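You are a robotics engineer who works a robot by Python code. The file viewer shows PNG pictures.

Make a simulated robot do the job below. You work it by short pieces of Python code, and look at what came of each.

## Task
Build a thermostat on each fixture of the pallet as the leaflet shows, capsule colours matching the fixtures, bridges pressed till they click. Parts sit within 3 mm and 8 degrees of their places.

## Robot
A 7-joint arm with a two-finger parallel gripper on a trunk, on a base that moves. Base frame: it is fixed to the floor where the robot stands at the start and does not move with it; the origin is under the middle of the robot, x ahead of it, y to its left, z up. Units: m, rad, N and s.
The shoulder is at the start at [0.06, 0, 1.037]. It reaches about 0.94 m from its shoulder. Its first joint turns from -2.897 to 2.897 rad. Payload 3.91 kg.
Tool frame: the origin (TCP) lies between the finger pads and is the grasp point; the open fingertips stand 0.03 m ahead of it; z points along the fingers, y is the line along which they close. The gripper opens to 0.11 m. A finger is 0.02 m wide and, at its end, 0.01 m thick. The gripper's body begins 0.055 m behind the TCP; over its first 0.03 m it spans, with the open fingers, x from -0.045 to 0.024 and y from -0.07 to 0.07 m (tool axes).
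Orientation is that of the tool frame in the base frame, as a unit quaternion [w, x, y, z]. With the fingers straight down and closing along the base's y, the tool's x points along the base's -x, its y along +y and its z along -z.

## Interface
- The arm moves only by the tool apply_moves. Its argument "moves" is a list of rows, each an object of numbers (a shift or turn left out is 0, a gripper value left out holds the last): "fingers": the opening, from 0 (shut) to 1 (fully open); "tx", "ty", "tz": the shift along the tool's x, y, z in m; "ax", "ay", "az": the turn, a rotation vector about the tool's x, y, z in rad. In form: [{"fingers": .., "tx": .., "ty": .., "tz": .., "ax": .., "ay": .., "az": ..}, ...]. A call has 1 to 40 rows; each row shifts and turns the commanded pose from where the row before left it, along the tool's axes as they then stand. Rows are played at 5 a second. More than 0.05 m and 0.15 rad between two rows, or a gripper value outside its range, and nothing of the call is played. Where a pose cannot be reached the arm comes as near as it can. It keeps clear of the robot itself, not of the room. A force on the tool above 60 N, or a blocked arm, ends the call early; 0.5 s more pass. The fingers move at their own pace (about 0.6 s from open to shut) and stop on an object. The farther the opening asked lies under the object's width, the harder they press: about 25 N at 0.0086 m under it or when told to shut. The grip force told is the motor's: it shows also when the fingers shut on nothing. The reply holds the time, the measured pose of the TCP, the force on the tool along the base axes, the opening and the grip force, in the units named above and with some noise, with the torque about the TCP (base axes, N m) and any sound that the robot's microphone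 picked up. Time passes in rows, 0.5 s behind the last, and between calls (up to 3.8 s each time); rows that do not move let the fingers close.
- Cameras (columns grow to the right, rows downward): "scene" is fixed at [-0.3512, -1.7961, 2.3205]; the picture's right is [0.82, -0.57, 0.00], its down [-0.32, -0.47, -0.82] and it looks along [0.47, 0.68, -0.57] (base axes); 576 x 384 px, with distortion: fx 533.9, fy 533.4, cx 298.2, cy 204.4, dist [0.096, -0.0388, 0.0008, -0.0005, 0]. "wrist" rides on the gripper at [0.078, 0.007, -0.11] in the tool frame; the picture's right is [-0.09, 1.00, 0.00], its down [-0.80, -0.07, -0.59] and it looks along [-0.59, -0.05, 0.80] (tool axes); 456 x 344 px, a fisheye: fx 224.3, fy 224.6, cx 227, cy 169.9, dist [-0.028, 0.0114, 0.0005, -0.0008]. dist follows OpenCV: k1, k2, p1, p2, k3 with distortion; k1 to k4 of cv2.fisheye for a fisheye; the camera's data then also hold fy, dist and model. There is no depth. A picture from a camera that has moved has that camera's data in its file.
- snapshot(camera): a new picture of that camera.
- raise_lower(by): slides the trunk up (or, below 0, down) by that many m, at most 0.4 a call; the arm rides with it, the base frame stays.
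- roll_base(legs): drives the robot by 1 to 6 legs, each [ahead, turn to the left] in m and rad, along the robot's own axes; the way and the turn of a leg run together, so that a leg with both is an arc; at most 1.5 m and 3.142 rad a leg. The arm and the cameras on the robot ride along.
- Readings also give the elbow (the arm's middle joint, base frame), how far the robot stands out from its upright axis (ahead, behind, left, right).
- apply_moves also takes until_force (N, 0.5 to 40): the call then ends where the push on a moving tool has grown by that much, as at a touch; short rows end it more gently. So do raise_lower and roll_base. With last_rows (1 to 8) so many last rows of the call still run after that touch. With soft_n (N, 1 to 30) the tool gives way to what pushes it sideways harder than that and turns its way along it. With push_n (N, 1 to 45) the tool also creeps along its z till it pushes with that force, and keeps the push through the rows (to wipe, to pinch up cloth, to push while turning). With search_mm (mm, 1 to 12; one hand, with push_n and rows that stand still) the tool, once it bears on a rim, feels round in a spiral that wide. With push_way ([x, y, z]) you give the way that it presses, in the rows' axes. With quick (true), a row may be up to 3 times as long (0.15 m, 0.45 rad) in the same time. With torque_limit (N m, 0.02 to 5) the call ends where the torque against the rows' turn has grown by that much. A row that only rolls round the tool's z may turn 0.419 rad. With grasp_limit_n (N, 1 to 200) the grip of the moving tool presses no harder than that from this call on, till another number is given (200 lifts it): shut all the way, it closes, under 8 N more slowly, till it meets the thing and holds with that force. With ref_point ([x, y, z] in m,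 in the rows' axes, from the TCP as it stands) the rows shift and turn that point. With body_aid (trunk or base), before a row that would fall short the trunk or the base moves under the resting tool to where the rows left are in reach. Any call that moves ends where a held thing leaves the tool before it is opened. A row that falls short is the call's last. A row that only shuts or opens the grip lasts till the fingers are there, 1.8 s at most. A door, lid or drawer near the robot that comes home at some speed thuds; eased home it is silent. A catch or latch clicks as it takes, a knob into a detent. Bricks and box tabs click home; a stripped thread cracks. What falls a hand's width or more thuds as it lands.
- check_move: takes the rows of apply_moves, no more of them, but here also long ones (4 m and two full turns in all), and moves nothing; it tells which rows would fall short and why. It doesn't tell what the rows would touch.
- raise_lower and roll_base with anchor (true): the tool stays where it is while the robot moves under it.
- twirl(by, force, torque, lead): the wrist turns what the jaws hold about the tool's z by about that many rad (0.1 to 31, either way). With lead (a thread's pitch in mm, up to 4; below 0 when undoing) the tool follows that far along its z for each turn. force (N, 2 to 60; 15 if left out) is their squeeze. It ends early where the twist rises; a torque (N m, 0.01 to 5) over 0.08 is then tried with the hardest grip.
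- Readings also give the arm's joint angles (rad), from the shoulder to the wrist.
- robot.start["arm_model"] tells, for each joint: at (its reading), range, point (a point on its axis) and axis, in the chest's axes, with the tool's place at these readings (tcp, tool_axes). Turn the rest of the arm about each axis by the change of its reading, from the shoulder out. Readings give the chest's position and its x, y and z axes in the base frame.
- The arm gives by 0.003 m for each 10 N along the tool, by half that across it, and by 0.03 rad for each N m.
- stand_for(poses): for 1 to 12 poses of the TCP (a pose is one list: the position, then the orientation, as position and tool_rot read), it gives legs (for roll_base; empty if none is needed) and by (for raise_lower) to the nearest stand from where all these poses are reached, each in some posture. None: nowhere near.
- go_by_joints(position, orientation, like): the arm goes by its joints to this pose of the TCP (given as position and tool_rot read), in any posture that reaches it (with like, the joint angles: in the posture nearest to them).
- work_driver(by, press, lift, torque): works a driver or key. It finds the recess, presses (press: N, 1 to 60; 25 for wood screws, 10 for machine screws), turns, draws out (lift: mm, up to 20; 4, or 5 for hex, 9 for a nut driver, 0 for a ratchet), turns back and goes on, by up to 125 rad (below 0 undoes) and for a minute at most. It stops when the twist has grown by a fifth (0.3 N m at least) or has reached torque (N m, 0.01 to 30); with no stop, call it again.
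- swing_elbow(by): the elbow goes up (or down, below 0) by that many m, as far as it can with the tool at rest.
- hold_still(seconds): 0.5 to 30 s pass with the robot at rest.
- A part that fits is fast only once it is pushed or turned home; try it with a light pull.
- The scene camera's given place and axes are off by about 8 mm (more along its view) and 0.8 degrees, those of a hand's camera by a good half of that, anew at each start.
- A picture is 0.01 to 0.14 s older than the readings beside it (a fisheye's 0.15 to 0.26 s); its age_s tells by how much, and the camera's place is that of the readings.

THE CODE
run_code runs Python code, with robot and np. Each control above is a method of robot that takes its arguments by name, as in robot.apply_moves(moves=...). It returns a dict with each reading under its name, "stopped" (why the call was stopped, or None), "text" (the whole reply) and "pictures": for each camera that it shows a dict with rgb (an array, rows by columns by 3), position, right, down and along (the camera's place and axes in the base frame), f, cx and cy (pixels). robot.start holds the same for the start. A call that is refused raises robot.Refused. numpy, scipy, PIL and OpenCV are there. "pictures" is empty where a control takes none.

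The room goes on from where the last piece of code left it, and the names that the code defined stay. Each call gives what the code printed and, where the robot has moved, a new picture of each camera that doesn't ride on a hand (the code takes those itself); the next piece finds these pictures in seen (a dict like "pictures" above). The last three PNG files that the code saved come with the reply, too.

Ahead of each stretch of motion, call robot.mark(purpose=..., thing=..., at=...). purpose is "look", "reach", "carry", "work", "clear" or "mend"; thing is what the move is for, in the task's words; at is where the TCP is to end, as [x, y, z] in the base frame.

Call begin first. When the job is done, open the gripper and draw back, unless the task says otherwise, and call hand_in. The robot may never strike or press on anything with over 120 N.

Request:
begin()

```text
The code runs in /workdir/runs/start0.
t: 0.0
position: [0.1711, -0.2881, 1.1452]
tool_rot: [0.001, 0.0, 1.0, 0.0]
wrist_force: [0.5, 0.1, -0.7]
moment: [0.0, 0.0, -0.02]
gripper_width: 0.1103
finger_force: 0.1
joint angles: [0.45, -0.251, -0.618, 2.066, -0.15, 1.285, -1.011]
elbow: [-0.0083, 0.0076, 1.4128]
trunk travel left (down, up): [-0.482, 0.128]
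robot x, y, heading: [-0.0008, 0.0013, 0.005]
stands out: [0.25, 0.25, 0.258, 0.358]
chest position: [0.0008, 0.0002, 1.0372]
chest axes: [[1.0, 0.0, 0.0], [0.0, 1.0, 0.0], [0.0, 0.0, 1.0]]
at 0 s; pictures: scene
```

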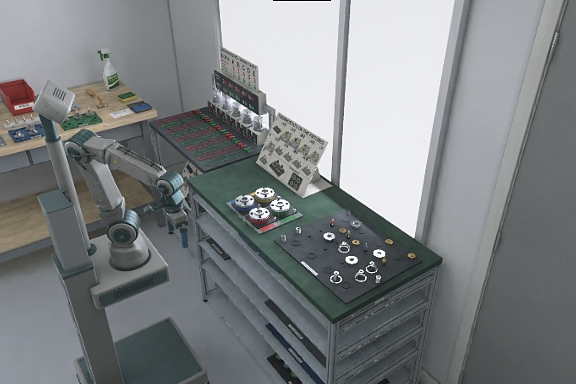

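```python
import numpy as np, cv2
from PIL import Image
print({k:(v if k not in('pictures','text') else '...') for k,v in robot.start.items()})
s=robot.snapshot(camera='scene'); w=robot.snapshot(camera='wrist')
print(s['text']); print(w['text'])
P=s['pictures']['scene']; W=w['pictures']['wrist']
print({k:v for k,v in P.items() if k!='rgb'}); print({k:v for k,v in W.items() if k!='rgb'})
def up(rgb,box,k,name):
    x0,y0,x1,y1=box
    Image.fromarray(rgb[y0:y1,x0:x1]).resize((int((x1-x0)*k),int((y1-y0)*k)),Image.LANCZOS).save(name)
up(P['rgb'],(180,100,450,330),4,'a.png')
up(W['rgb'],(0,0,456,344),2,'b.png')
```

```text
{'stopped': None, 'text': '...', 't': 0.0, 'position': [0.1711, -0.2881, 1.1452], 'tool_rot': [0.001, 0.0, 1.0, 0.0], 'wrist_force': [0.5, 0.1, -0.7], 'moment': [0.0, 0.0, -0.02], 'gripper_width': 0.1103, 'finger_force': 0.1, 'joint angles': [0.45, -0.251, -0.618, 2.066, -0.15, 1.285, -1.011], 'elbow': [-0.0083, 0.0076, 1.4128], 'trunk travel left (down, up)': [-0.482, 0.128], 'robot x, y, heading': [-0.0008, 0.0013, 0.005], 'stands out': [0.25, 0.25, 0.258, 0.358], 'chest position': [0.0008, 0.0002, 1.0372], 'chest axes': [[1.0, 0.0, 0.0], [0.0, 1.0, 0.0], [0.0, 0.0, 1.0]], 'pictures': '...', 'arm_model': {'at': [0.45047, -0.2508, -0.61715, 2.06595, -0.15027, 1.28474, -1.01002], 'range': [[-2.86234, 2.86234], [-1.46608, 2.05949], [-2.56563, 2.56563], [0.03491, 2.56563], [-2.86234, 2.86234], [-2.00713, 2.00713], [-3.00197, 3.00197]], 'point': [[0.06, 0.0, -0.1599], [0.06, 0.0, 0.0001], [0.0345, 0.0123, 0.1105], [-0.0075, 0.0084, 0.3758], [0.0504, -0.0946, 0.3801], [0.1719, -0.2879, 0.3129], [0.1719, -0.2879, 0.2429]], 'axis': [[0.0, 0.0, -1.0], [0.4354, 0.9003, 0.0], [-0.2235, 0.1081, 0.9687], [0.8597, 0.4901, 0.1437], [0.5103, -0.8124, -0.2822], [0.8468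, 0.5319, 0.0], [-0.0001, 0.0, -1.0]], 'slides': [False, False, False, False, False, False, False], 'tcp': [0.1719, -0.2879, 0.1079], 'tool_axes': [[-1.0, 0.0, 0.0001], [0.0, 1.0, 0.0], [-0.0001, 0.0, -1.0]]}}
taken
taken
{'position': array([-0.3512, -1.7961,  2.3205]), 'right': array([ 0.8204, -0.5717,  0.    ]), 'down': array([-0.3242, -0.4652, -0.8237]), 'along': array([ 0.4709,  0.6758, -0.5671]), 'f': 533.9, 'cx': 298.2, 'cy': 204.4, 'fy': 533.4, 'dist': array([ 0.096 , -0.0388,  0.0008, -0.0005,  0.    ]), 'model': 'radial', 'age_s': 0.057}
{'position': array([ 0.0935, -0.2805,  1.2543]), 'right': array([ 8.94e-02,  9.96e-01, -6.00e-04]), 'down': array([ 0.8011, -0.0716,  0.5942]), 'along': array([ 0.5918, -0.0536, -0.8043]), 'f': 224.3, 'cx': 227.0, 'cy': 169.9, 'fy': 224.6, 'dist': array([-0.028 ,  0.0114,  0.0005, -0.0008]), 'model': 'fisheye', 'age_s': 0.188}
at 0 s; pictures: a.png, b.png
```

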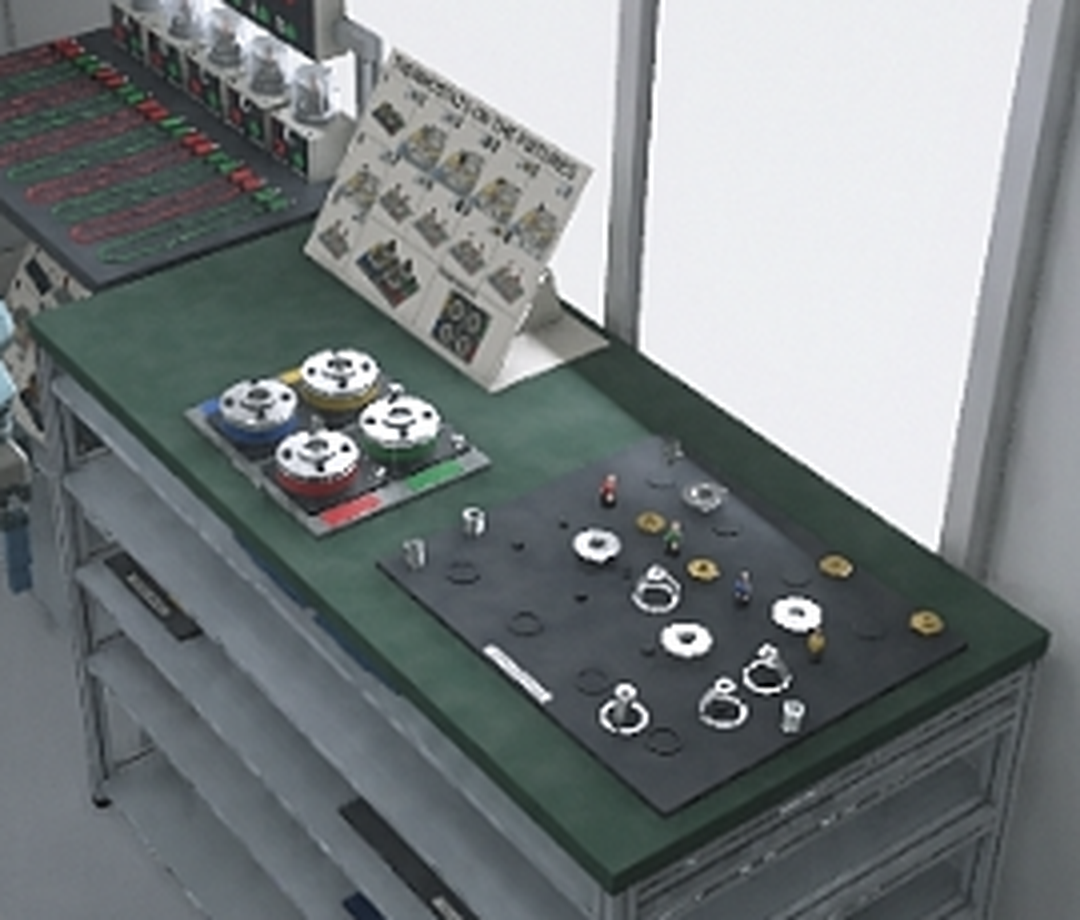

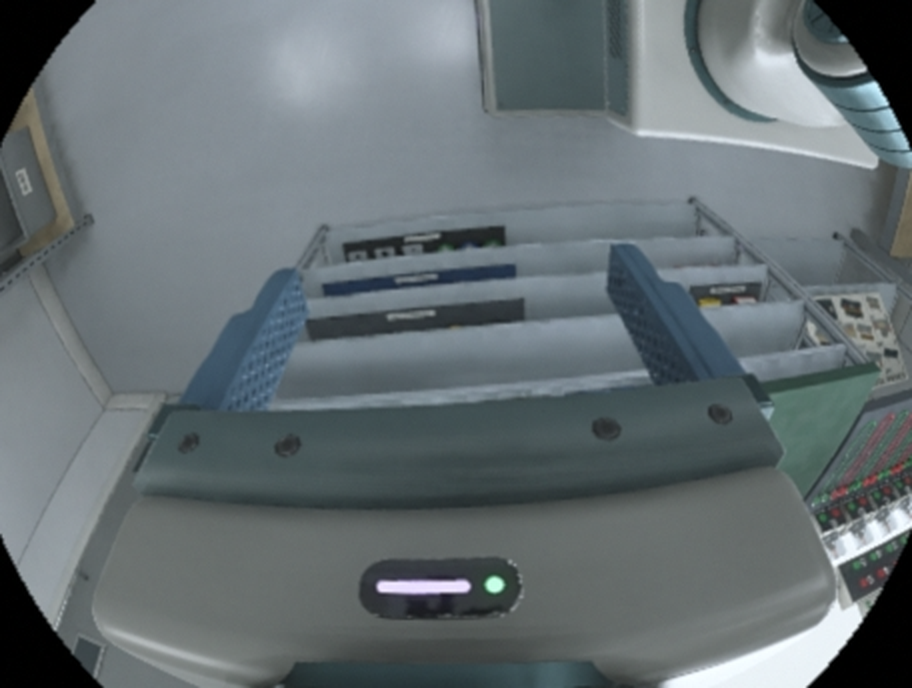

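```python
from scipy.spatial.transform import Rotation as Rot
def avg(cam,n):
    ps=[robot.snapshot(camera=cam)['pictures'][cam] for i in range(n)]
    p=dict(ps[-1]); p['rgb']=np.mean([q['rgb'].astype(float) for q in ps],0).round().astype(np.uint8)
    p['rgbf']=np.mean([q['rgb'].astype(np.float32) for q in ps],0)
    for k in('position','right','down','along'): p[k]=np.mean([q[k] for q in ps],0)
    return p
def Kof(p): return np.array([[p['f'],0,p['cx']],[0,p['fy'],p['cy']],[0,0,1.]])
def Rof(p):
    M=np.array([p['right'],p['down'],p['along']]).T
    u,s,vt=np.linalg.svd(M); return u@vt
def rays(p,uv):
    uv=np.array(uv,float).reshape(-1,1,2)
    if p['model']=='fisheye': n=cv2.fisheye.undistortPoints(uv,Kof(p),np.array(p['dist'],float))
    else: n=cv2.undistortPoints(uv,Kof(p),np.array(p['dist'],float))
    n=n.reshape(-1,2); d=np.c_[n,np.ones(len(n))]@Rof(p).T
    return d/np.linalg.norm(d,axis=1)[:,None]
def onz(p,uv,z):
    d=rays(p,uv); o=np.array(p['position']); return o+d*((z-o[2])/d[:,2])[:,None]
def proj(p,X):
    X=np.array(X,float).reshape(-1,3); c=(X-p['position'])@Rof(p)
    if p['model']=='fisheye':
        r=np.hypot(c[:,0],c[:,1])+1e-12; th=np.arctan2(r,c[:,2]); k=p['dist']
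        td=th*(1+k[0]*th**2+k[1]*th**4+k[2]*th**6+k[3]*th**8)
        return np.c_[p['f']*td*c[:,0]/r+p['cx'],p['fy']*td*c[:,1]/r+p['cy']]
    return cv2.projectPoints(c,np.zeros(3),np.zeros(3),Kof(p),np.array(p['dist'],float))[0].reshape(-1,2)
def tri(obs):
    A=np.zeros((3,3));b=np.zeros(3)
    for p,uv in obs:
        d=rays(p,uv)[0];M=np.eye(3)-np.outer(d,d);A+=M;b+=M@p['position']
    X=np.linalg.solve(A,b); return X,[np.round(proj(p,X)[0]-uv,1) for p,uv in obs]
S0=avg('scene',12); W0=avg('wrist',4)
up(S0['rgb'],(250,105,340,205),10,'a.png')
up(S0['rgb'],(270,200,430,310),7,'b.png')
print(tri([(S0,(187.5,179.5)),(W0,(438.5,183))]))
print(onz(S0,[(204,301)],0),onz(W0,[(346,100),(163,113)],0))
for z in (0.8,0.85,0.9): print(z,onz(S0,[(187.5,179.5),(333,320),(442,258)],z))
```

```text
(array([0.54171127, 0.49693919, 0.8289266 ]), [array([0.6, 0.6]), array([0.9, 0.1])])
[[0.52078134 0.45001392 0.        ]] [[ 0.53280561  0.44103475  0.        ]
 [ 0.55000577 -0.71622436  0.        ]]
0.8 [[ 0.55934818  0.54889235  0.8       ]
 [ 0.57633349 -0.69672892  0.8       ]
 [ 1.18992833 -0.6799145   0.8       ]]
0.85 [[ 0.52940579  0.47177981  0.85      ]
 [ 0.54583255 -0.73288055  0.85      ]
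 [ 1.13924999 -0.71661906  0.85      ]]
0.9 [[ 0.49946339  0.39466727  0.9       ]
 [ 0.51533162 -0.76903218  0.9       ]
 [ 1.08857165 -0.75332361  0.9       ]]
at 0 s; pictures: a.png, b.png
```

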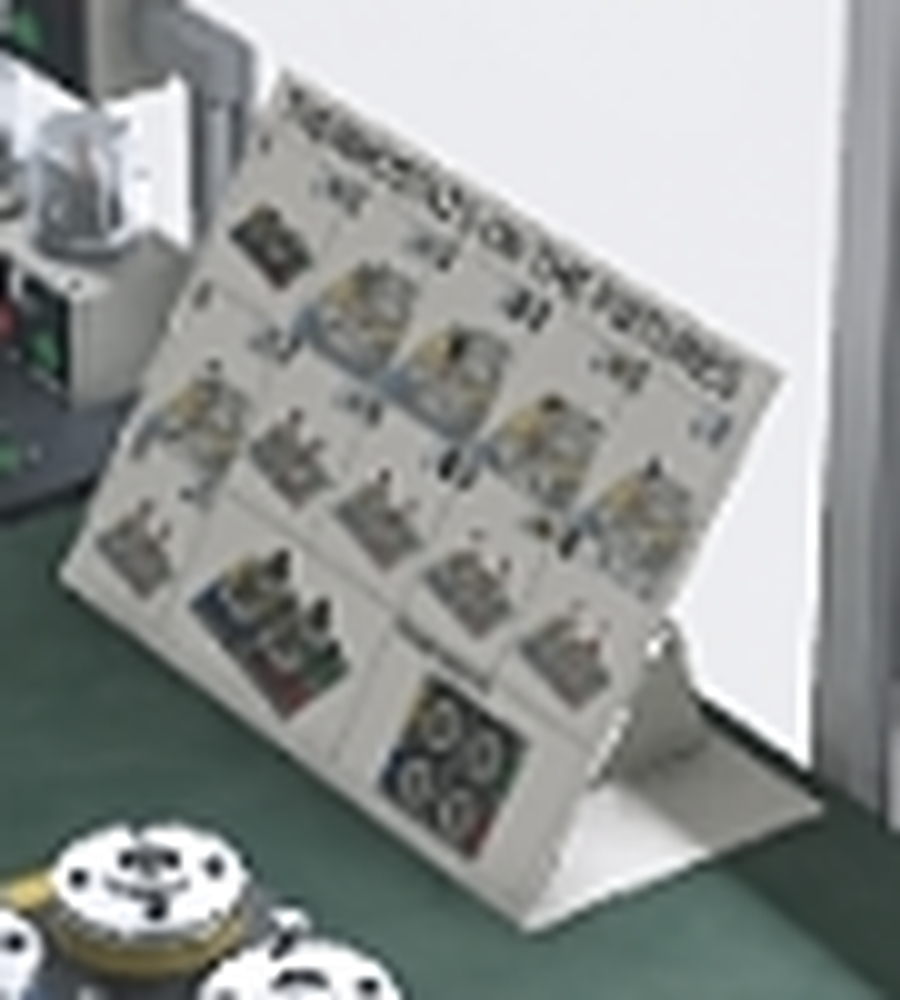

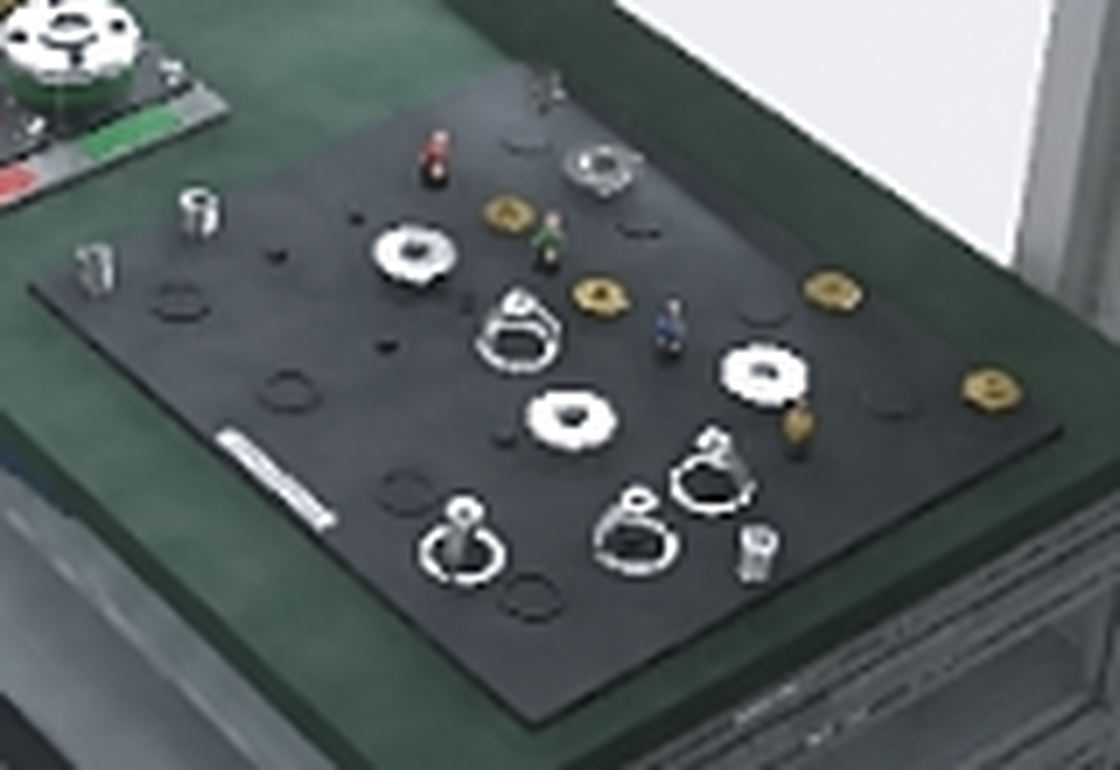

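```python
np.set_printoptions(precision=4,suppress=True,linewidth=150)
def fromcrop(pts,box,k): 
    pts=np.array(pts,float).reshape(-1,2); return (pts+0.5)/k-0.5+np.array(box[:2])
B=(180,100)
print('pallet',onz(S0,fromcrop([(185,412),(322,535),(492,461)],B,4),0.855))
print('fix',onz(S0,fromcrop([(258,402),(317,455),(400,420),(339,372)],B,4),0.895))
print('tray',onz(S0,fromcrop([(376,565),(667,812),(968,648),(665,435)],B,4),0.855))
LB=onz(S0,fromcrop([(62,575),(527,930),(822,805)],(250,105),10),0.85);print('leaf',LB)
for z in (1.0,1.05,1.08,1.1): print(z,onz(S0,fromcrop([(283,68),(785,372)],(250,105),10),z))
def ortho(p,xr,yr,z,res,name=None,key='rgb'):
    xs=np.arange(xr[1],xr[0],-res); ys=np.arange(yr[1],yr[0],-res)
    Y,X=np.meshgrid(ys,xs); uv=proj(p,np.c_[X.ravel(),Y.ravel(),np.full(X.size,z)]).astype(np.float32)
    im=cv2.remap(p[key],uv[:,0].reshape(X.shape),uv[:,1].reshape(X.shape),cv2.INTER_CUBIC)
    if name: Image.fromarray(np.clip(im,0,255).astype(np.uint8)).save(name)
    return im
ortho(S0,(0.45,1.2),(-0.8,0.5),0.855,0.001,'a.png')
up(S0['rgb'],(220,180,310,240),12,'b.png')
```

```text
pallet [[ 0.5865  0.1637  0.855 ]
 [ 0.5947 -0.1401  0.855 ]
 [ 0.8332 -0.1329  0.855 ]]
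fix [[ 0.642   0.0794  0.895 ]
 [ 0.6428 -0.0537  0.895 ]
 [ 0.7598 -0.0488  0.895 ]
 [ 0.7555  0.0797  0.895 ]]
tray [[ 0.6152 -0.2202  0.855 ]
 [ 0.639  -0.6959  0.855 ]
 [ 1.0473 -0.6888  0.855 ]
 [ 1.0338 -0.2076  0.855 ]]
leaf [[ 0.9134  0.4258  0.85  ]
 [ 0.9206 -0.006   0.85  ]
 [ 1.1112  0.0017  0.85  ]]
1.0 [[1.1949 0.6298 1.    ]
 [1.206  0.1644 1.    ]]
1.05 [[1.1364 0.5379 1.05  ]
 [1.147  0.0902 1.05  ]]
1.08 [[1.1013 0.4828 1.08  ]
 [1.1117 0.0456 1.08  ]]
1.1 [[1.0779 0.4461 1.1   ]
 [1.0881 0.0159 1.1   ]]
at 0 s; pictures: a.png, b.png
```

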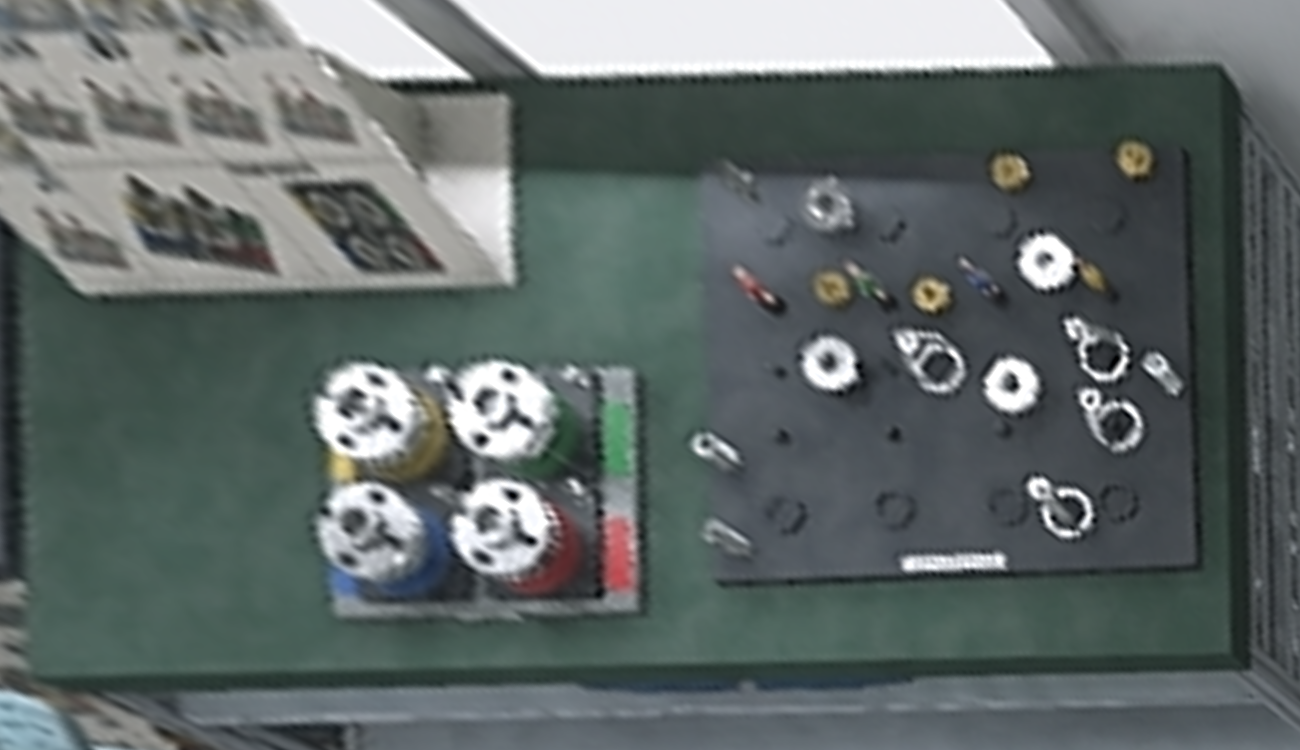

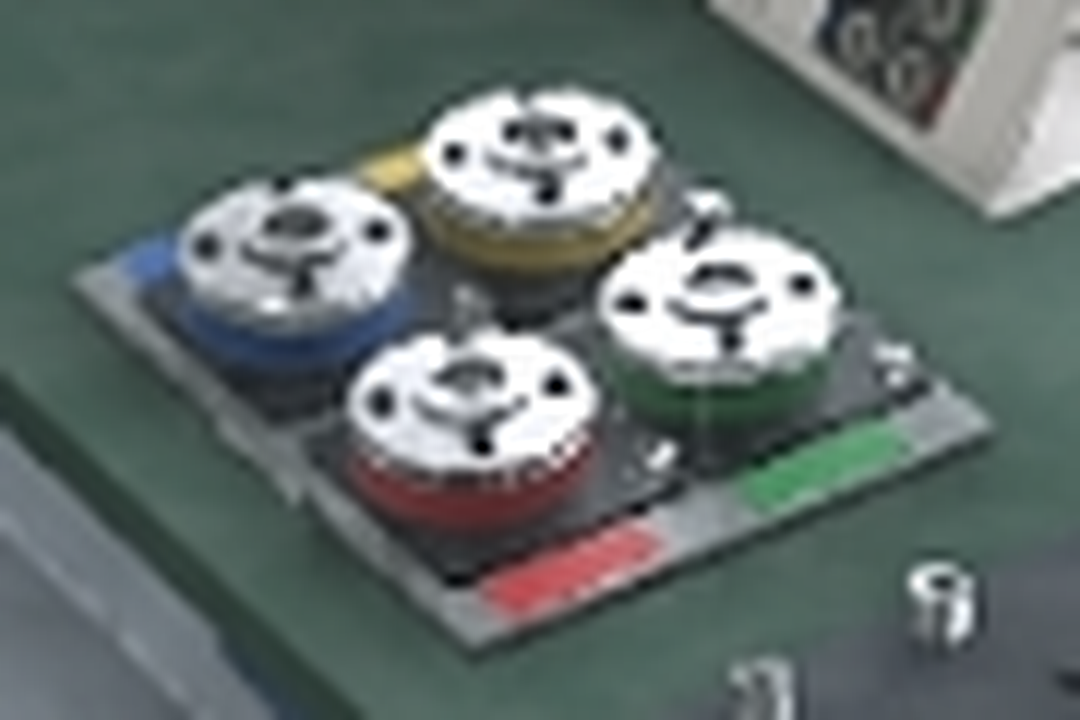

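```python
up(W0['rgb'],(130,85,230,175),9,'a.png')
up(W0['rgb'],(330,85,456,215),8,'b.png')
print(onz(W0,[(45,109),(52,200),(82,200)],0))
print(onz(S0,[(20,235),(0,265),(575,380)],0))
q=[0,0,1,0]
def pose(x,y,z): return [x,y,z,0,0,1,0]
for ps in ([pose(0.77,0.1,0.92),pose(0.95,-0.56,0.89),pose(0.65,-0.25,0.89)],[pose(1.04,-0.63,0.89)],[pose(0.77,0.1,0.92),pose(1.0,-0.33,0.89),pose(0.95,-0.56,0.89)]):
    print(robot.stand_for(poses=ps))
```

```text
[[ 0.3279 -1.6772  0.    ]
 [ 1.2425 -2.2194  0.    ]
 [ 1.2452 -1.7543  0.    ]]
[[-0.2185  1.7653  0.    ]
 [-0.3905  1.5026  0.    ]
 [ 1.8307 -1.128   0.    ]]
{'stopped': None, 'text': 'legs: [[0.0, -1.03], [0.4373, 0.0], [0.0, 1.03]]\nby: 0.0', 'legs': [[0.0, -1.03], [0.4373, 0.0], [0.0, 1.03]], 'by': 0.0, 'pictures': {}}
{'stopped': None, 'text': 'legs: [[0.0, -1.052], [1.2093, 0.0], [0.0, 1.052]]\nby: 0.0', 'legs': [[0.0, -1.052], [1.2093, 0.0], [0.0, 1.052]], 'by': 0.0, 'pictures': {}}
{'stopped': None, 'text': 'legs: None\nby: None', 'legs': None, 'by': None, 'pictures': {}}
at 0 s; pictures: scene, a.png, b.png
```

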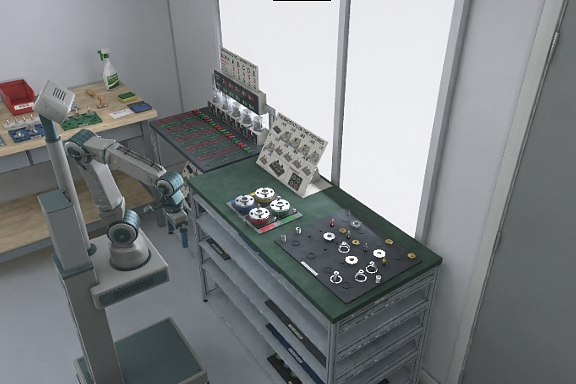

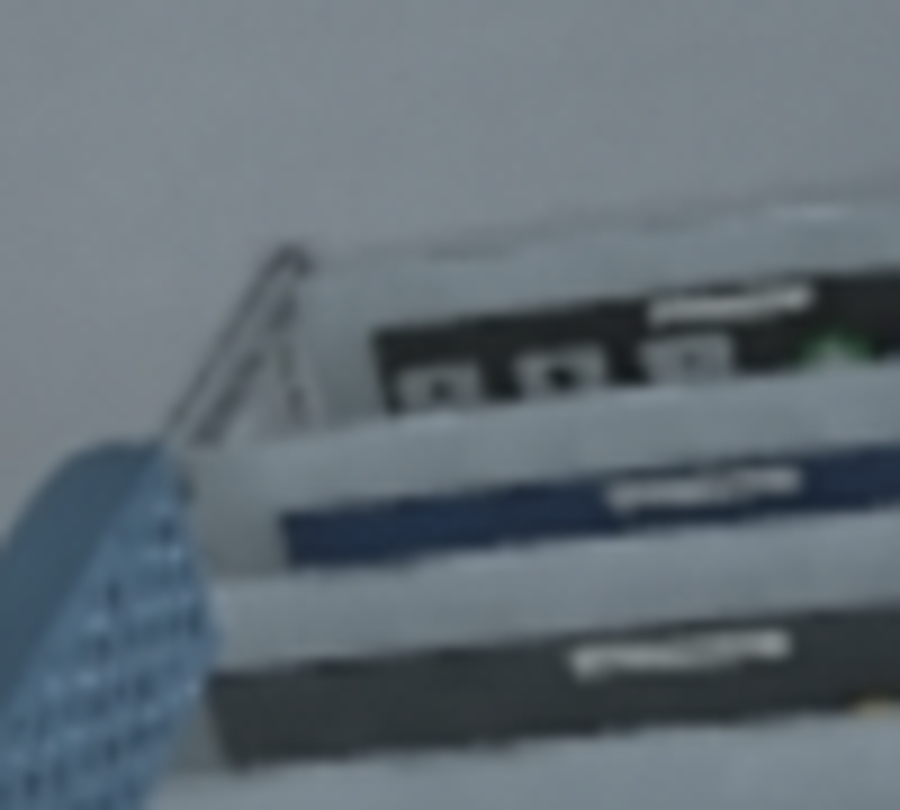

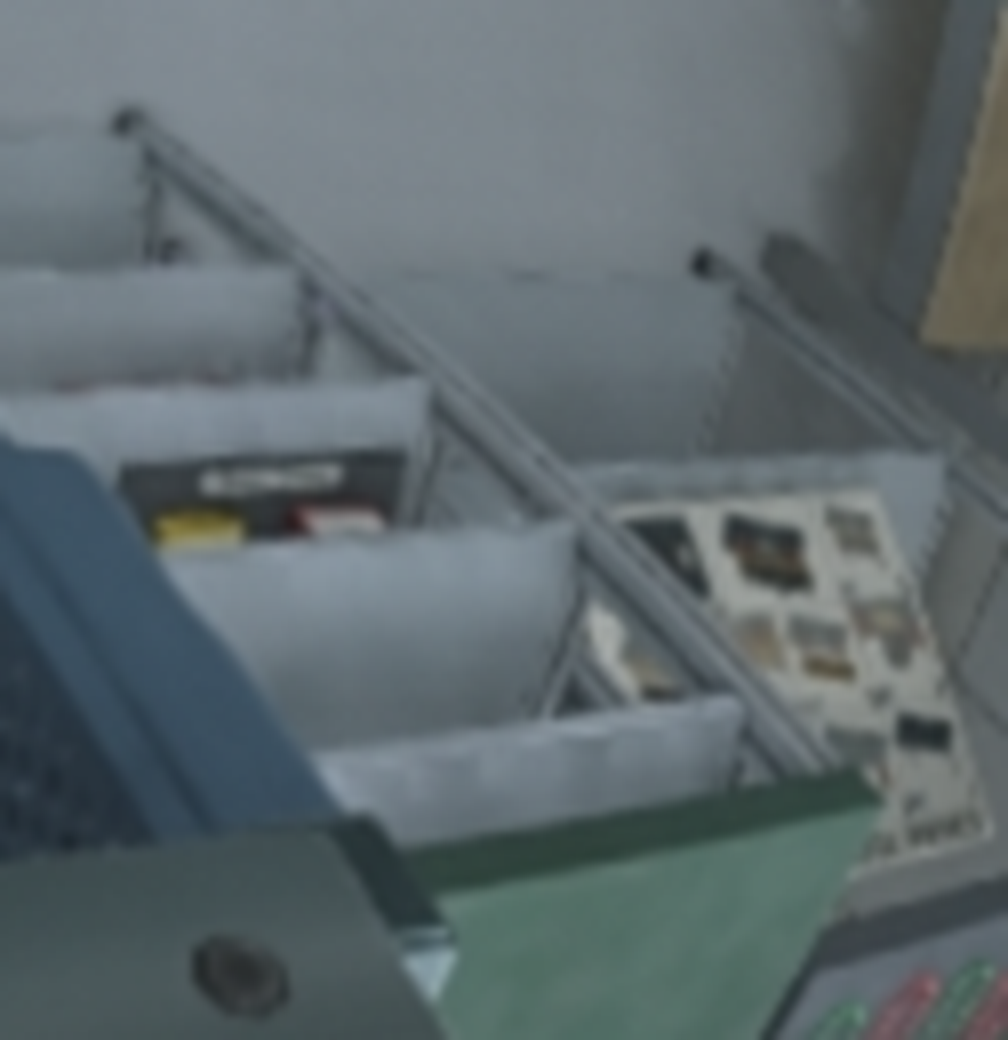

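```python
print(tri([(S0,(187.3,179.6)),(W0,(439.6,184.2))]))
robot.mark(purpose='reach',thing='stand at the bench between pallet and parts tray',at=[0.41,-0.65,1.145])
r=robot.roll_base(legs=[[0,-1.36],[0.205,0]])
print(r['text'])
W1=avg('wrist',4); up(W1['rgb'],(0,0,456,344),2,'b.png')
```

```text
(array([0.5308, 0.4755, 0.8455]), [array([0.2, 0.2]), array([0.4, 0. ])])
t: 5.3
position: [-0.1972, -0.432, 1.1457]
tool_rot: [0.0, 0.625, 0.781, 0.0]
wrist_force: [-0.1, -0.2, -0.3]
moment: [-0.03, -0.03, 0.03]
gripper_width: 0.1103
finger_force: 0.0
joint angles: [0.45, -0.251, -0.618, 2.066, -0.15, 1.285, -1.011]
elbow: [0.0546, -0.1893, 1.4114]
trunk travel left (down, up): [-0.482, 0.128]
robot x, y, heading: [0.048, -0.1997, -1.347]
stands out: [0.257, 0.25, 0.258, 0.358]
chest position: [0.0448, -0.201, 1.0361]
chest axes: [[0.2203, -0.9754, 0.0002], [0.9754, 0.2203, 0.0], [0.0, 0.0002, 1.0]]
at 5 s; pictures: scene, b.png
```

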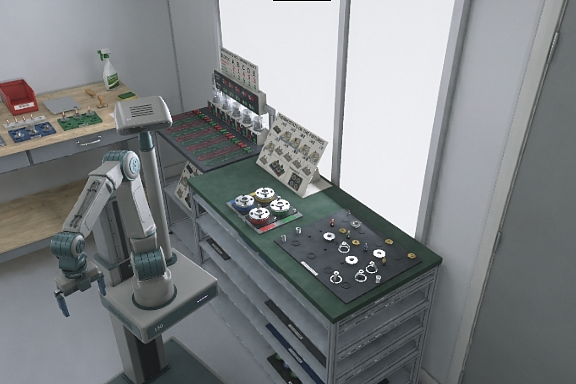

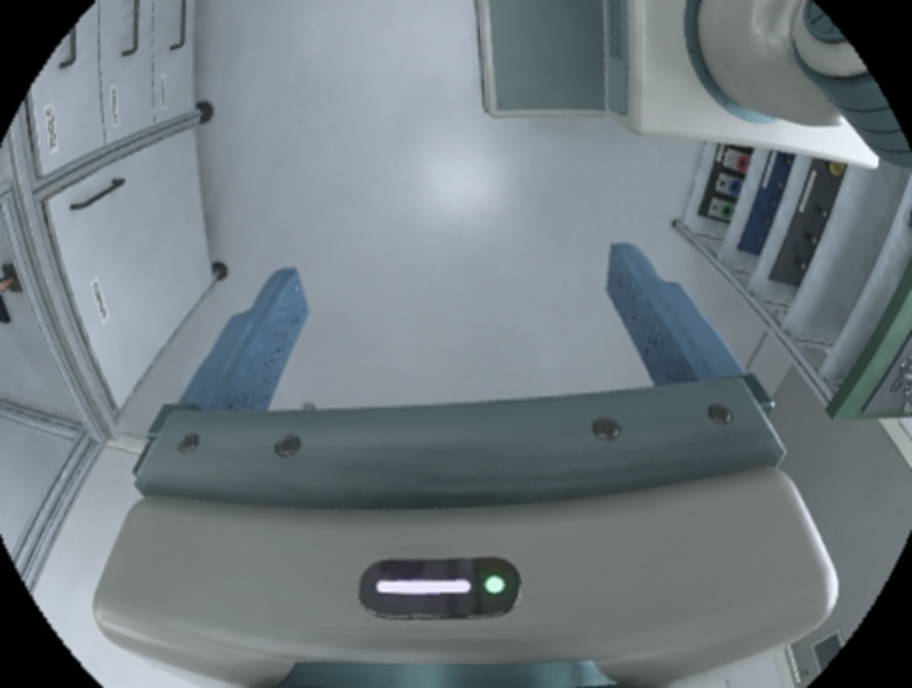

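```python
up(W1['rgb'],(325,95,456,220),8,'b.png')
print(onz(W1,[(338.5,112)],0))
print(tri([(S0,(333,320)),(W1,(417.5,209))]))
print(onz(W1,[(417.5,209),(455,140)],0.845))
up(S0['rgb'],(310,295,360,345),10,'a.png')
```

```text
[[ 0.5664 -0.7174  0.    ]]
(array([ 0.5493, -0.7303,  0.8555]), [array([ 0.4, -1.9]), array([-1.6, -0.3])])
[[ 0.5828 -0.7416  0.845 ]
 [ 0.5504 -0.4354  0.845 ]]
at 5 s; pictures: b.png, a.png
```

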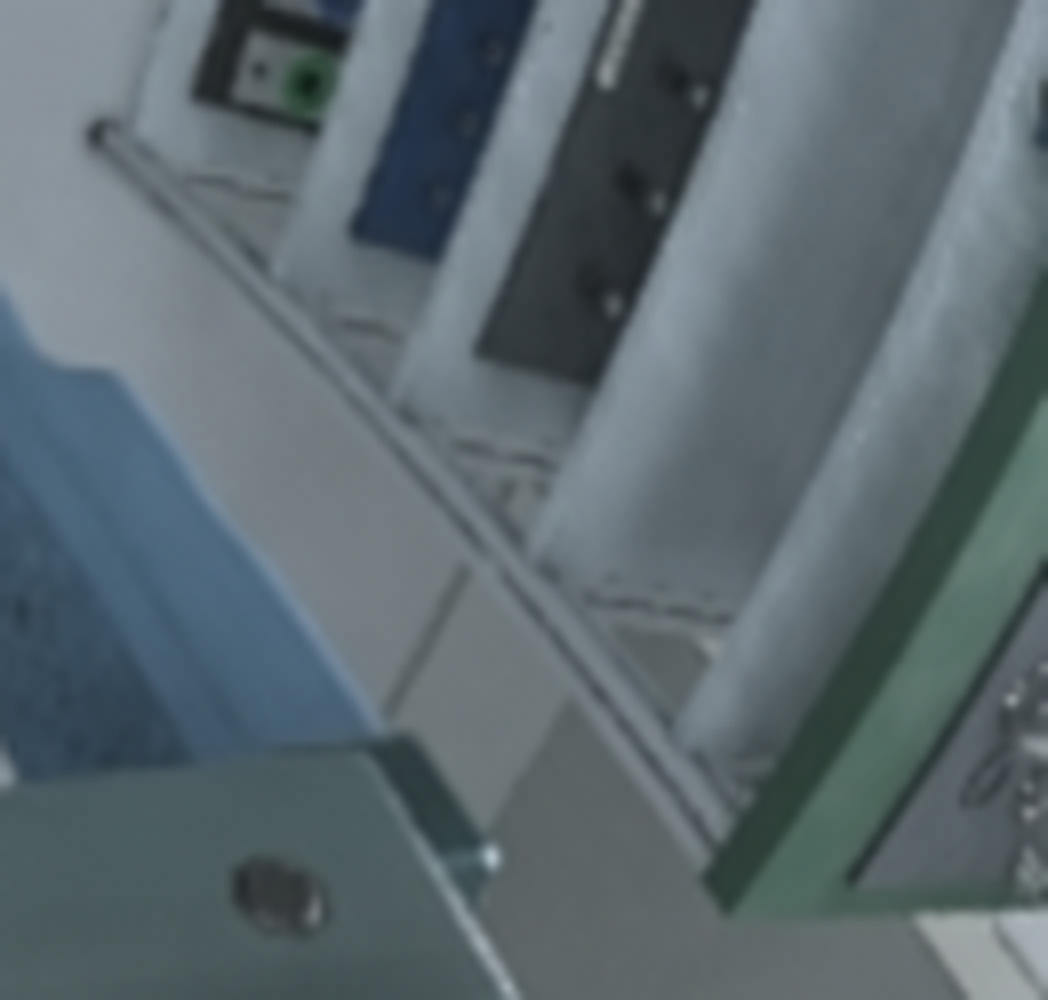

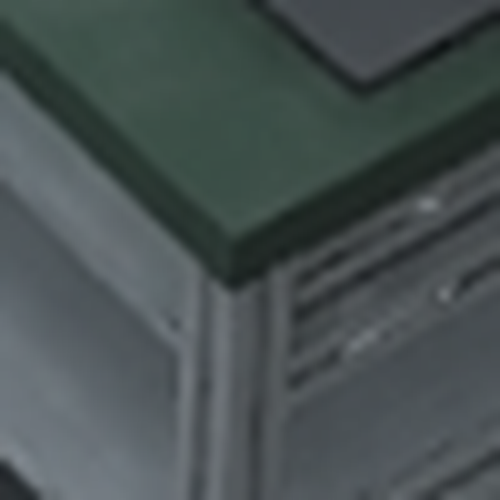

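```python
robot.mark(purpose='reach',thing='stand at the bench between pallet and parts tray',at=[0.425,-0.655,1.145])
r=robot.roll_base(legs=[[0.288,1.348]])
print(r['text'])
W2=avg('wrist',4); up(W2['rgb'],(0,0,456,344),2,'b.png')
```

```text
t: 9.1
position: [0.424, -0.6588, 1.1434]
tool_rot: [-0.001, 0.003, 1.0, 0.0]
wrist_force: [-0.1, 0.5, 0.0]
moment: [0.02, -0.01, 0.0]
gripper_width: 0.1103
finger_force: 0.1
joint angles: [0.45, -0.251, -0.618, 2.068, -0.15, 1.283, -1.009]
elbow: [0.2474, -0.361, 1.4131]
trunk travel left (down, up): [-0.482, 0.128]
robot x, y, heading: [0.2557, -0.3696, -0.004]
stands out: [0.256, 0.258, 0.258, 0.358]
chest position: [0.2543, -0.3693, 1.0366]
chest axes: [[1.0, -0.0058, 0.0003], [0.0058, 1.0, 0.0], [-0.0003, 0.0, 1.0]]
cut short: leg 1
at 9 s; pictures: scene, b.png
```

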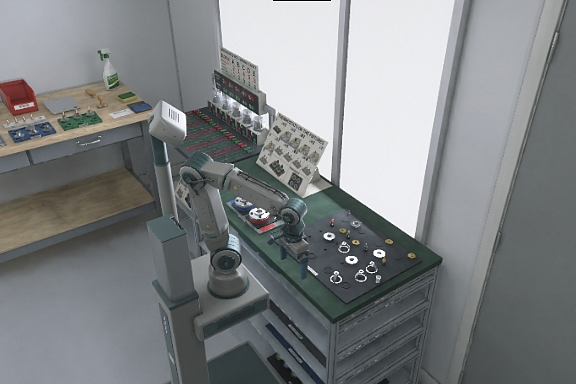

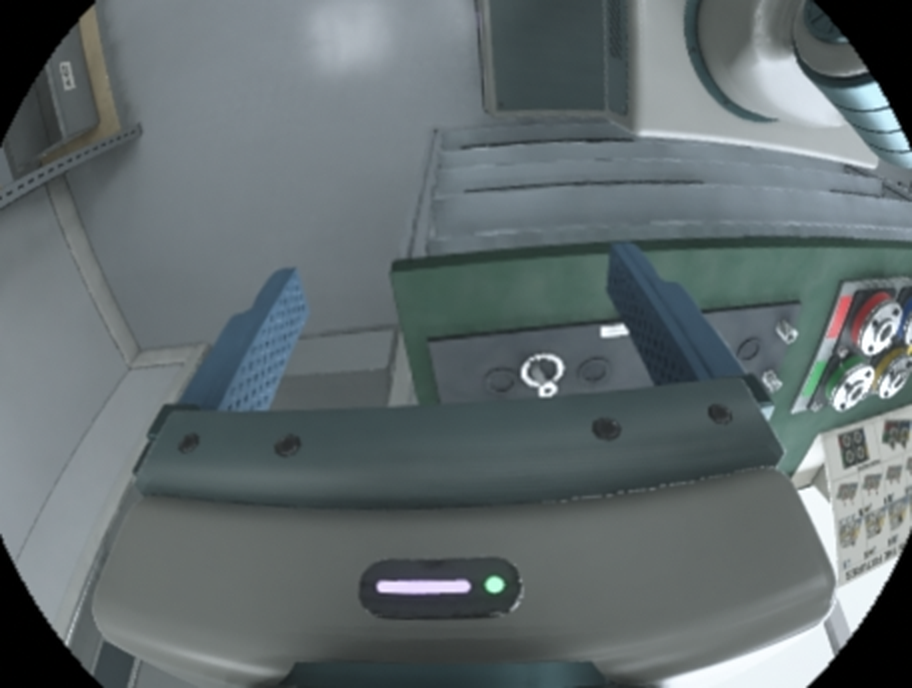

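```python
from scipy.spatial.transform import Slerp
R0=np.diag([-1.,1,-1])
def RT(yaw=0,tilt=0,roll=0):
    return Rot.from_euler('z',yaw,degrees=True).as_matrix()@Rot.from_euler('y',-tilt,degrees=True).as_matrix()@Rot.from_euler('x',roll,degrees=True).as_matrix()@R0
def q2R(q): return Rot.from_quat([q[1],q[2],q[3],q[0]]).as_matrix()
def R2q(R): q=Rot.from_matrix(R).as_quat(); return [q[3],q[0],q[1],q[2]]
# nominal hand-eye
pw=robot.start['pictures']; print(list(pw))
ps=[robot.snapshot(camera='wrist') for i in range(6)]
print(ps[0].keys())
print(np.array([p['pictures']['wrist']['position'] for p in ps])); print(np.array([p['pictures']['wrist']['along'] for p in ps]))
ST={'p':np.array(r['position']),'R':q2R(r['tool_rot']),'f':1.0}
def mkrows(wps,step=0.04,astep=0.12,start=None,ease=True):
    """wps: list of (p,R,fingers or None). Smooth polyline -> rows"""
    p0,Rr,f0=(ST['p'],ST['R'],ST['f']) if start is None else start
    P=[np.array(p0,float)];Rs=[Rr];F=[f0]
    for p,R,f in wps:
        P.append(np.array(p,float));Rs.append(Rs[-1] if R is None else R);F.append(F[-1] if f is None else f)
    L=[0]
    for i in range(1,len(P)):
        a=Rot.from_matrix(Rs[i-1].T@Rs[i]).magnitude()
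        L.append(L[-1]+max(np.linalg.norm(P[i]-P[i-1])/step,a/astep,1e-6))
    tot=L[-1]
    if ease and tot>1.5:
        n=int(np.ceil(tot+1.2)); w=np.ones(n); w[0]=0.5; w[-1]=0.3
    else:
        n=max(1,int(np.ceil(tot-1e-6))); w=np.ones(n)
    s=np.cumsum(w)/w.sum()*tot; s[-1]=tot
    sl=Slerp(L,Rot.from_matrix(np.array(Rs))); P=np.array(P)
    rows=[];pp=P[0];RR=Rs[0]
    for si in s:
        p=np.array([np.interp(si,L,P[:,k]) for k in range(3)]);R=sl(min(si,L[-1])).as_matrix()
        t=RR.T@(p-pp);a=Rot.from_matrix(RR.T@R).as_rotvec()
        rows.append(dict(tx=float(t[0]),ty=float(t[1]),tz=float(t[2]),ax=float(a[0]),ay=float(a[1]),az=float(a[2]),fingers=float(np.interp(si,L,F))))
        pp,RR=p,R
    return rows,(pp,RR,F[-1])
def brief(r):
    extra=[l for l in r['text'].split('\n') if l.split(':')[0] not in ('t','position','tool_rot','wrist_force','moment','gripper_width','finger_force','joint angles','elbow','trunk travel left (down, up)','robot x, y, heading','stands out','chest position','chest axes')]
    print('t',r['t'],'p',r['position'],'F',r['wrist_force'],'w',r['gripper_width'],'g',r['finger_force'],'q',r['joint angles'],'chz',r['chest position'][2],r['stopped'],extra)
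def chk(wps,**k):
    rows,e=mkrows(wps,**k); return robot.check_move(moves=rows)['text']
rows,e=mkrows([((0.72,-0.53,1.06),RT(0,10),1)])
print(len(rows),robot.check_move(moves=rows)['text'])
robot.mark(purpose='look',thing='parts tray, on the way to the leaflet',at=[0.72,-0.53,1.06])
r=robot.apply_moves(moves=rows); brief(r); print(e[0],R2q(e[1]),r['tool_rot'])
ST.update(p=e[0],R=e[1],f=e[2])
W3=avg('wrist',6); up(W3['rgb'],(0,0,456,230),3,'b.png')
```

```text
['scene', 'wrist']
dict_keys(['stopped', 'text', 'taken', 'pictures'])
[[ 0.3463 -0.6505  1.2534]
 [ 0.3463 -0.6505  1.2534]
 [ 0.3463 -0.6505  1.2534]
 [ 0.3463 -0.6505  1.2534]
 [ 0.3463 -0.6505  1.2534]
 [ 0.3463 -0.6505  1.2534]]
[[ 0.5933 -0.0567 -0.8031]
 [ 0.5933 -0.0567 -0.8031]
 [ 0.5933 -0.0567 -0.8031]
 [ 0.5933 -0.0567 -0.8031]
 [ 0.5933 -0.0567 -0.8031]
 [ 0.5933 -0.0567 -0.8031]]
10 every row is in reach
t 11.6 p [0.7194, -0.5302, 1.0608] F [0.0, 0.0, 0.3] w 0.1103 g 0.1 q [0.162, 0.122, -0.258, 1.988, 0.134, 0.876, -0.499] chz 1.0366 None ["joints allow a turn about the tool's z of: [4.363, -2.443]"]
[ 0.72 -0.53  1.06] [np.float64(0.08715574274765817), np.float64(-4.3368086899420173e-19), np.float64(0.9961946980917454), np.float64(-1.2705494208814516e-21)] [0.088, 0.001, 0.996, -0.001]
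at 12 s; pictures: scene, b.png
```

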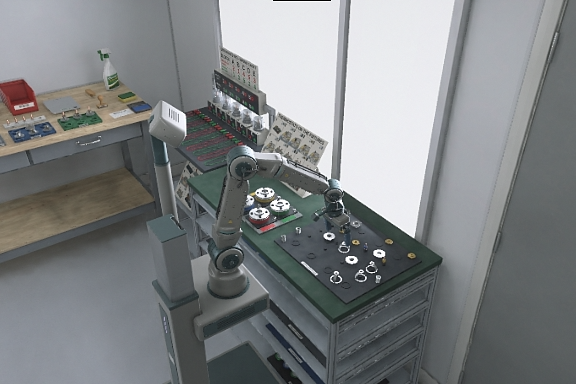

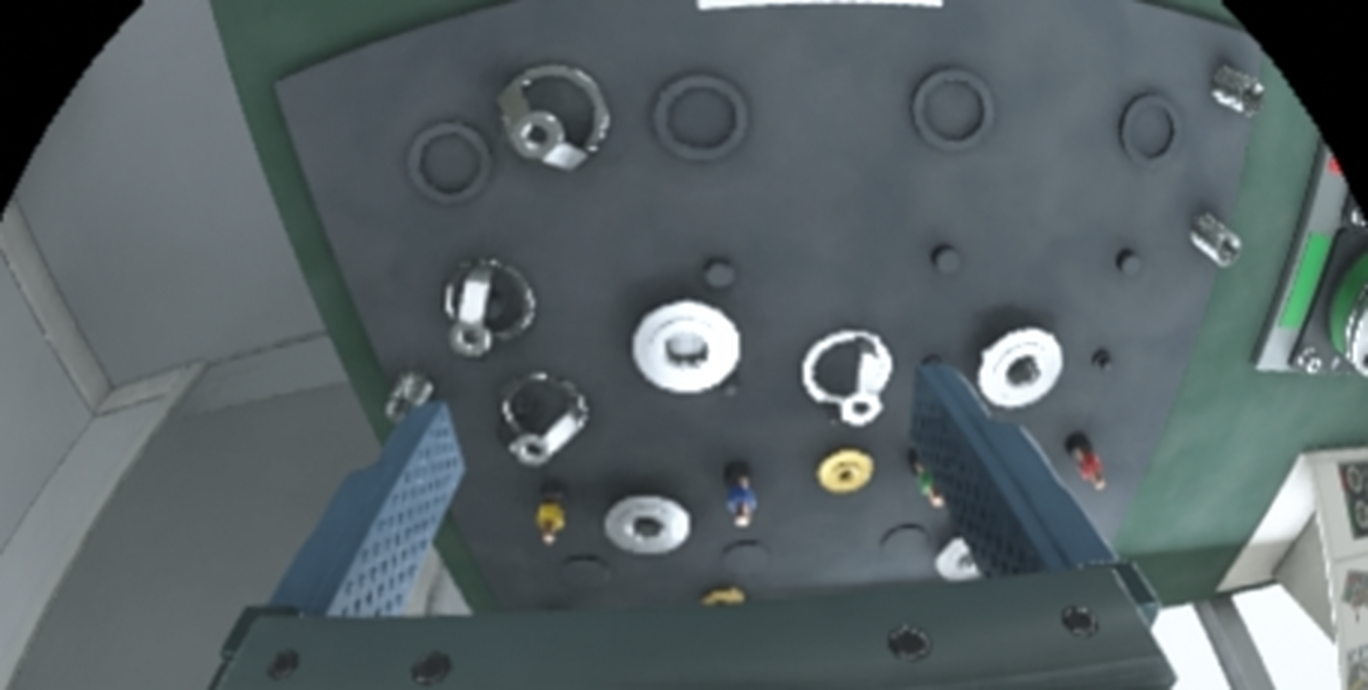

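```python
LOG=[]
def go(wps,mark=None,check=True,step=0.04,astep=0.12,ease=True,quiet=False,**kw):
    rows,e=mkrows(wps,step=step,astep=astep,ease=ease)
    if check:
        c=robot.check_move(moves=rows)['text']
        if 'every row is in reach' not in c: raise Exception(c)
    if mark: robot.mark(purpose=mark[0],thing=mark[1],at=[float(v) for v in (mark[2] if len(mark)>2 else e[0])])
    r=robot.apply_moves(moves=rows,**kw)
    if not quiet: brief(r)
    ST['r']=r
    if r['stopped'] : ST.update(p=np.array(r['position']),R=e[1],f=e[2])
    else: ST.update(p=e[0],R=e[1],f=e[2])
    LOG.append((e,{k:v for k,v in r.items() if k!='pictures'}))
    return r
VIEWS={}
def shot(name,n=6):
    p=avg('wrist',n); p['cmd']=(ST['p'].copy(),ST['R'].copy()); p['rd']={k:v for k,v in ST['r'].items() if k!='pictures'}; VIEWS[name]=p; return p
ST['r']=r; VIEWS['W3']=W3; W3['cmd']=(ST['p'].copy(),ST['R'].copy()); W3['rd']={k:v for k,v in r.items() if k!='pictures'}
go([((0.78,-0.30,1.05),RT(0,15),1)],('look','parts tray, on the way to the leaflet'))
W4=shot('W4'); up(W4['rgb'],(0,0,456,230),3,'a.png')
go([((0.72,-0.03,1.04),RT(10,15),1)],('look','pallet, on the way to the leaflet'))
W5=shot('W5'); up(W5['rgb'],(0,0,456,230),3,'b.png')
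```

```text
t 13.5 p [0.7808, -0.2993, 1.0519] F [-0.4, -0.3, -0.7] w 0.1103 g 0.1 q [-0.218, 0.176, -0.047, 1.955, -0.056, 0.756, 0.206] chz 1.0366 None ["joints allow a turn about the tool's z of: [2.967, -3.316]"]
t 15.8 p [0.7191, -0.0297, 1.0411] F [0.1, 0.2, 0.3] w 0.1103 g 0.1 q [-0.656, 0.342, 0.126, 1.756, -0.251, 0.846, 0.74] chz 1.0366 None ["joints allow a turn about the tool's z of: [3.316, -4.363]"]
at 16 s; pictures: scene, a.png, b.png
```

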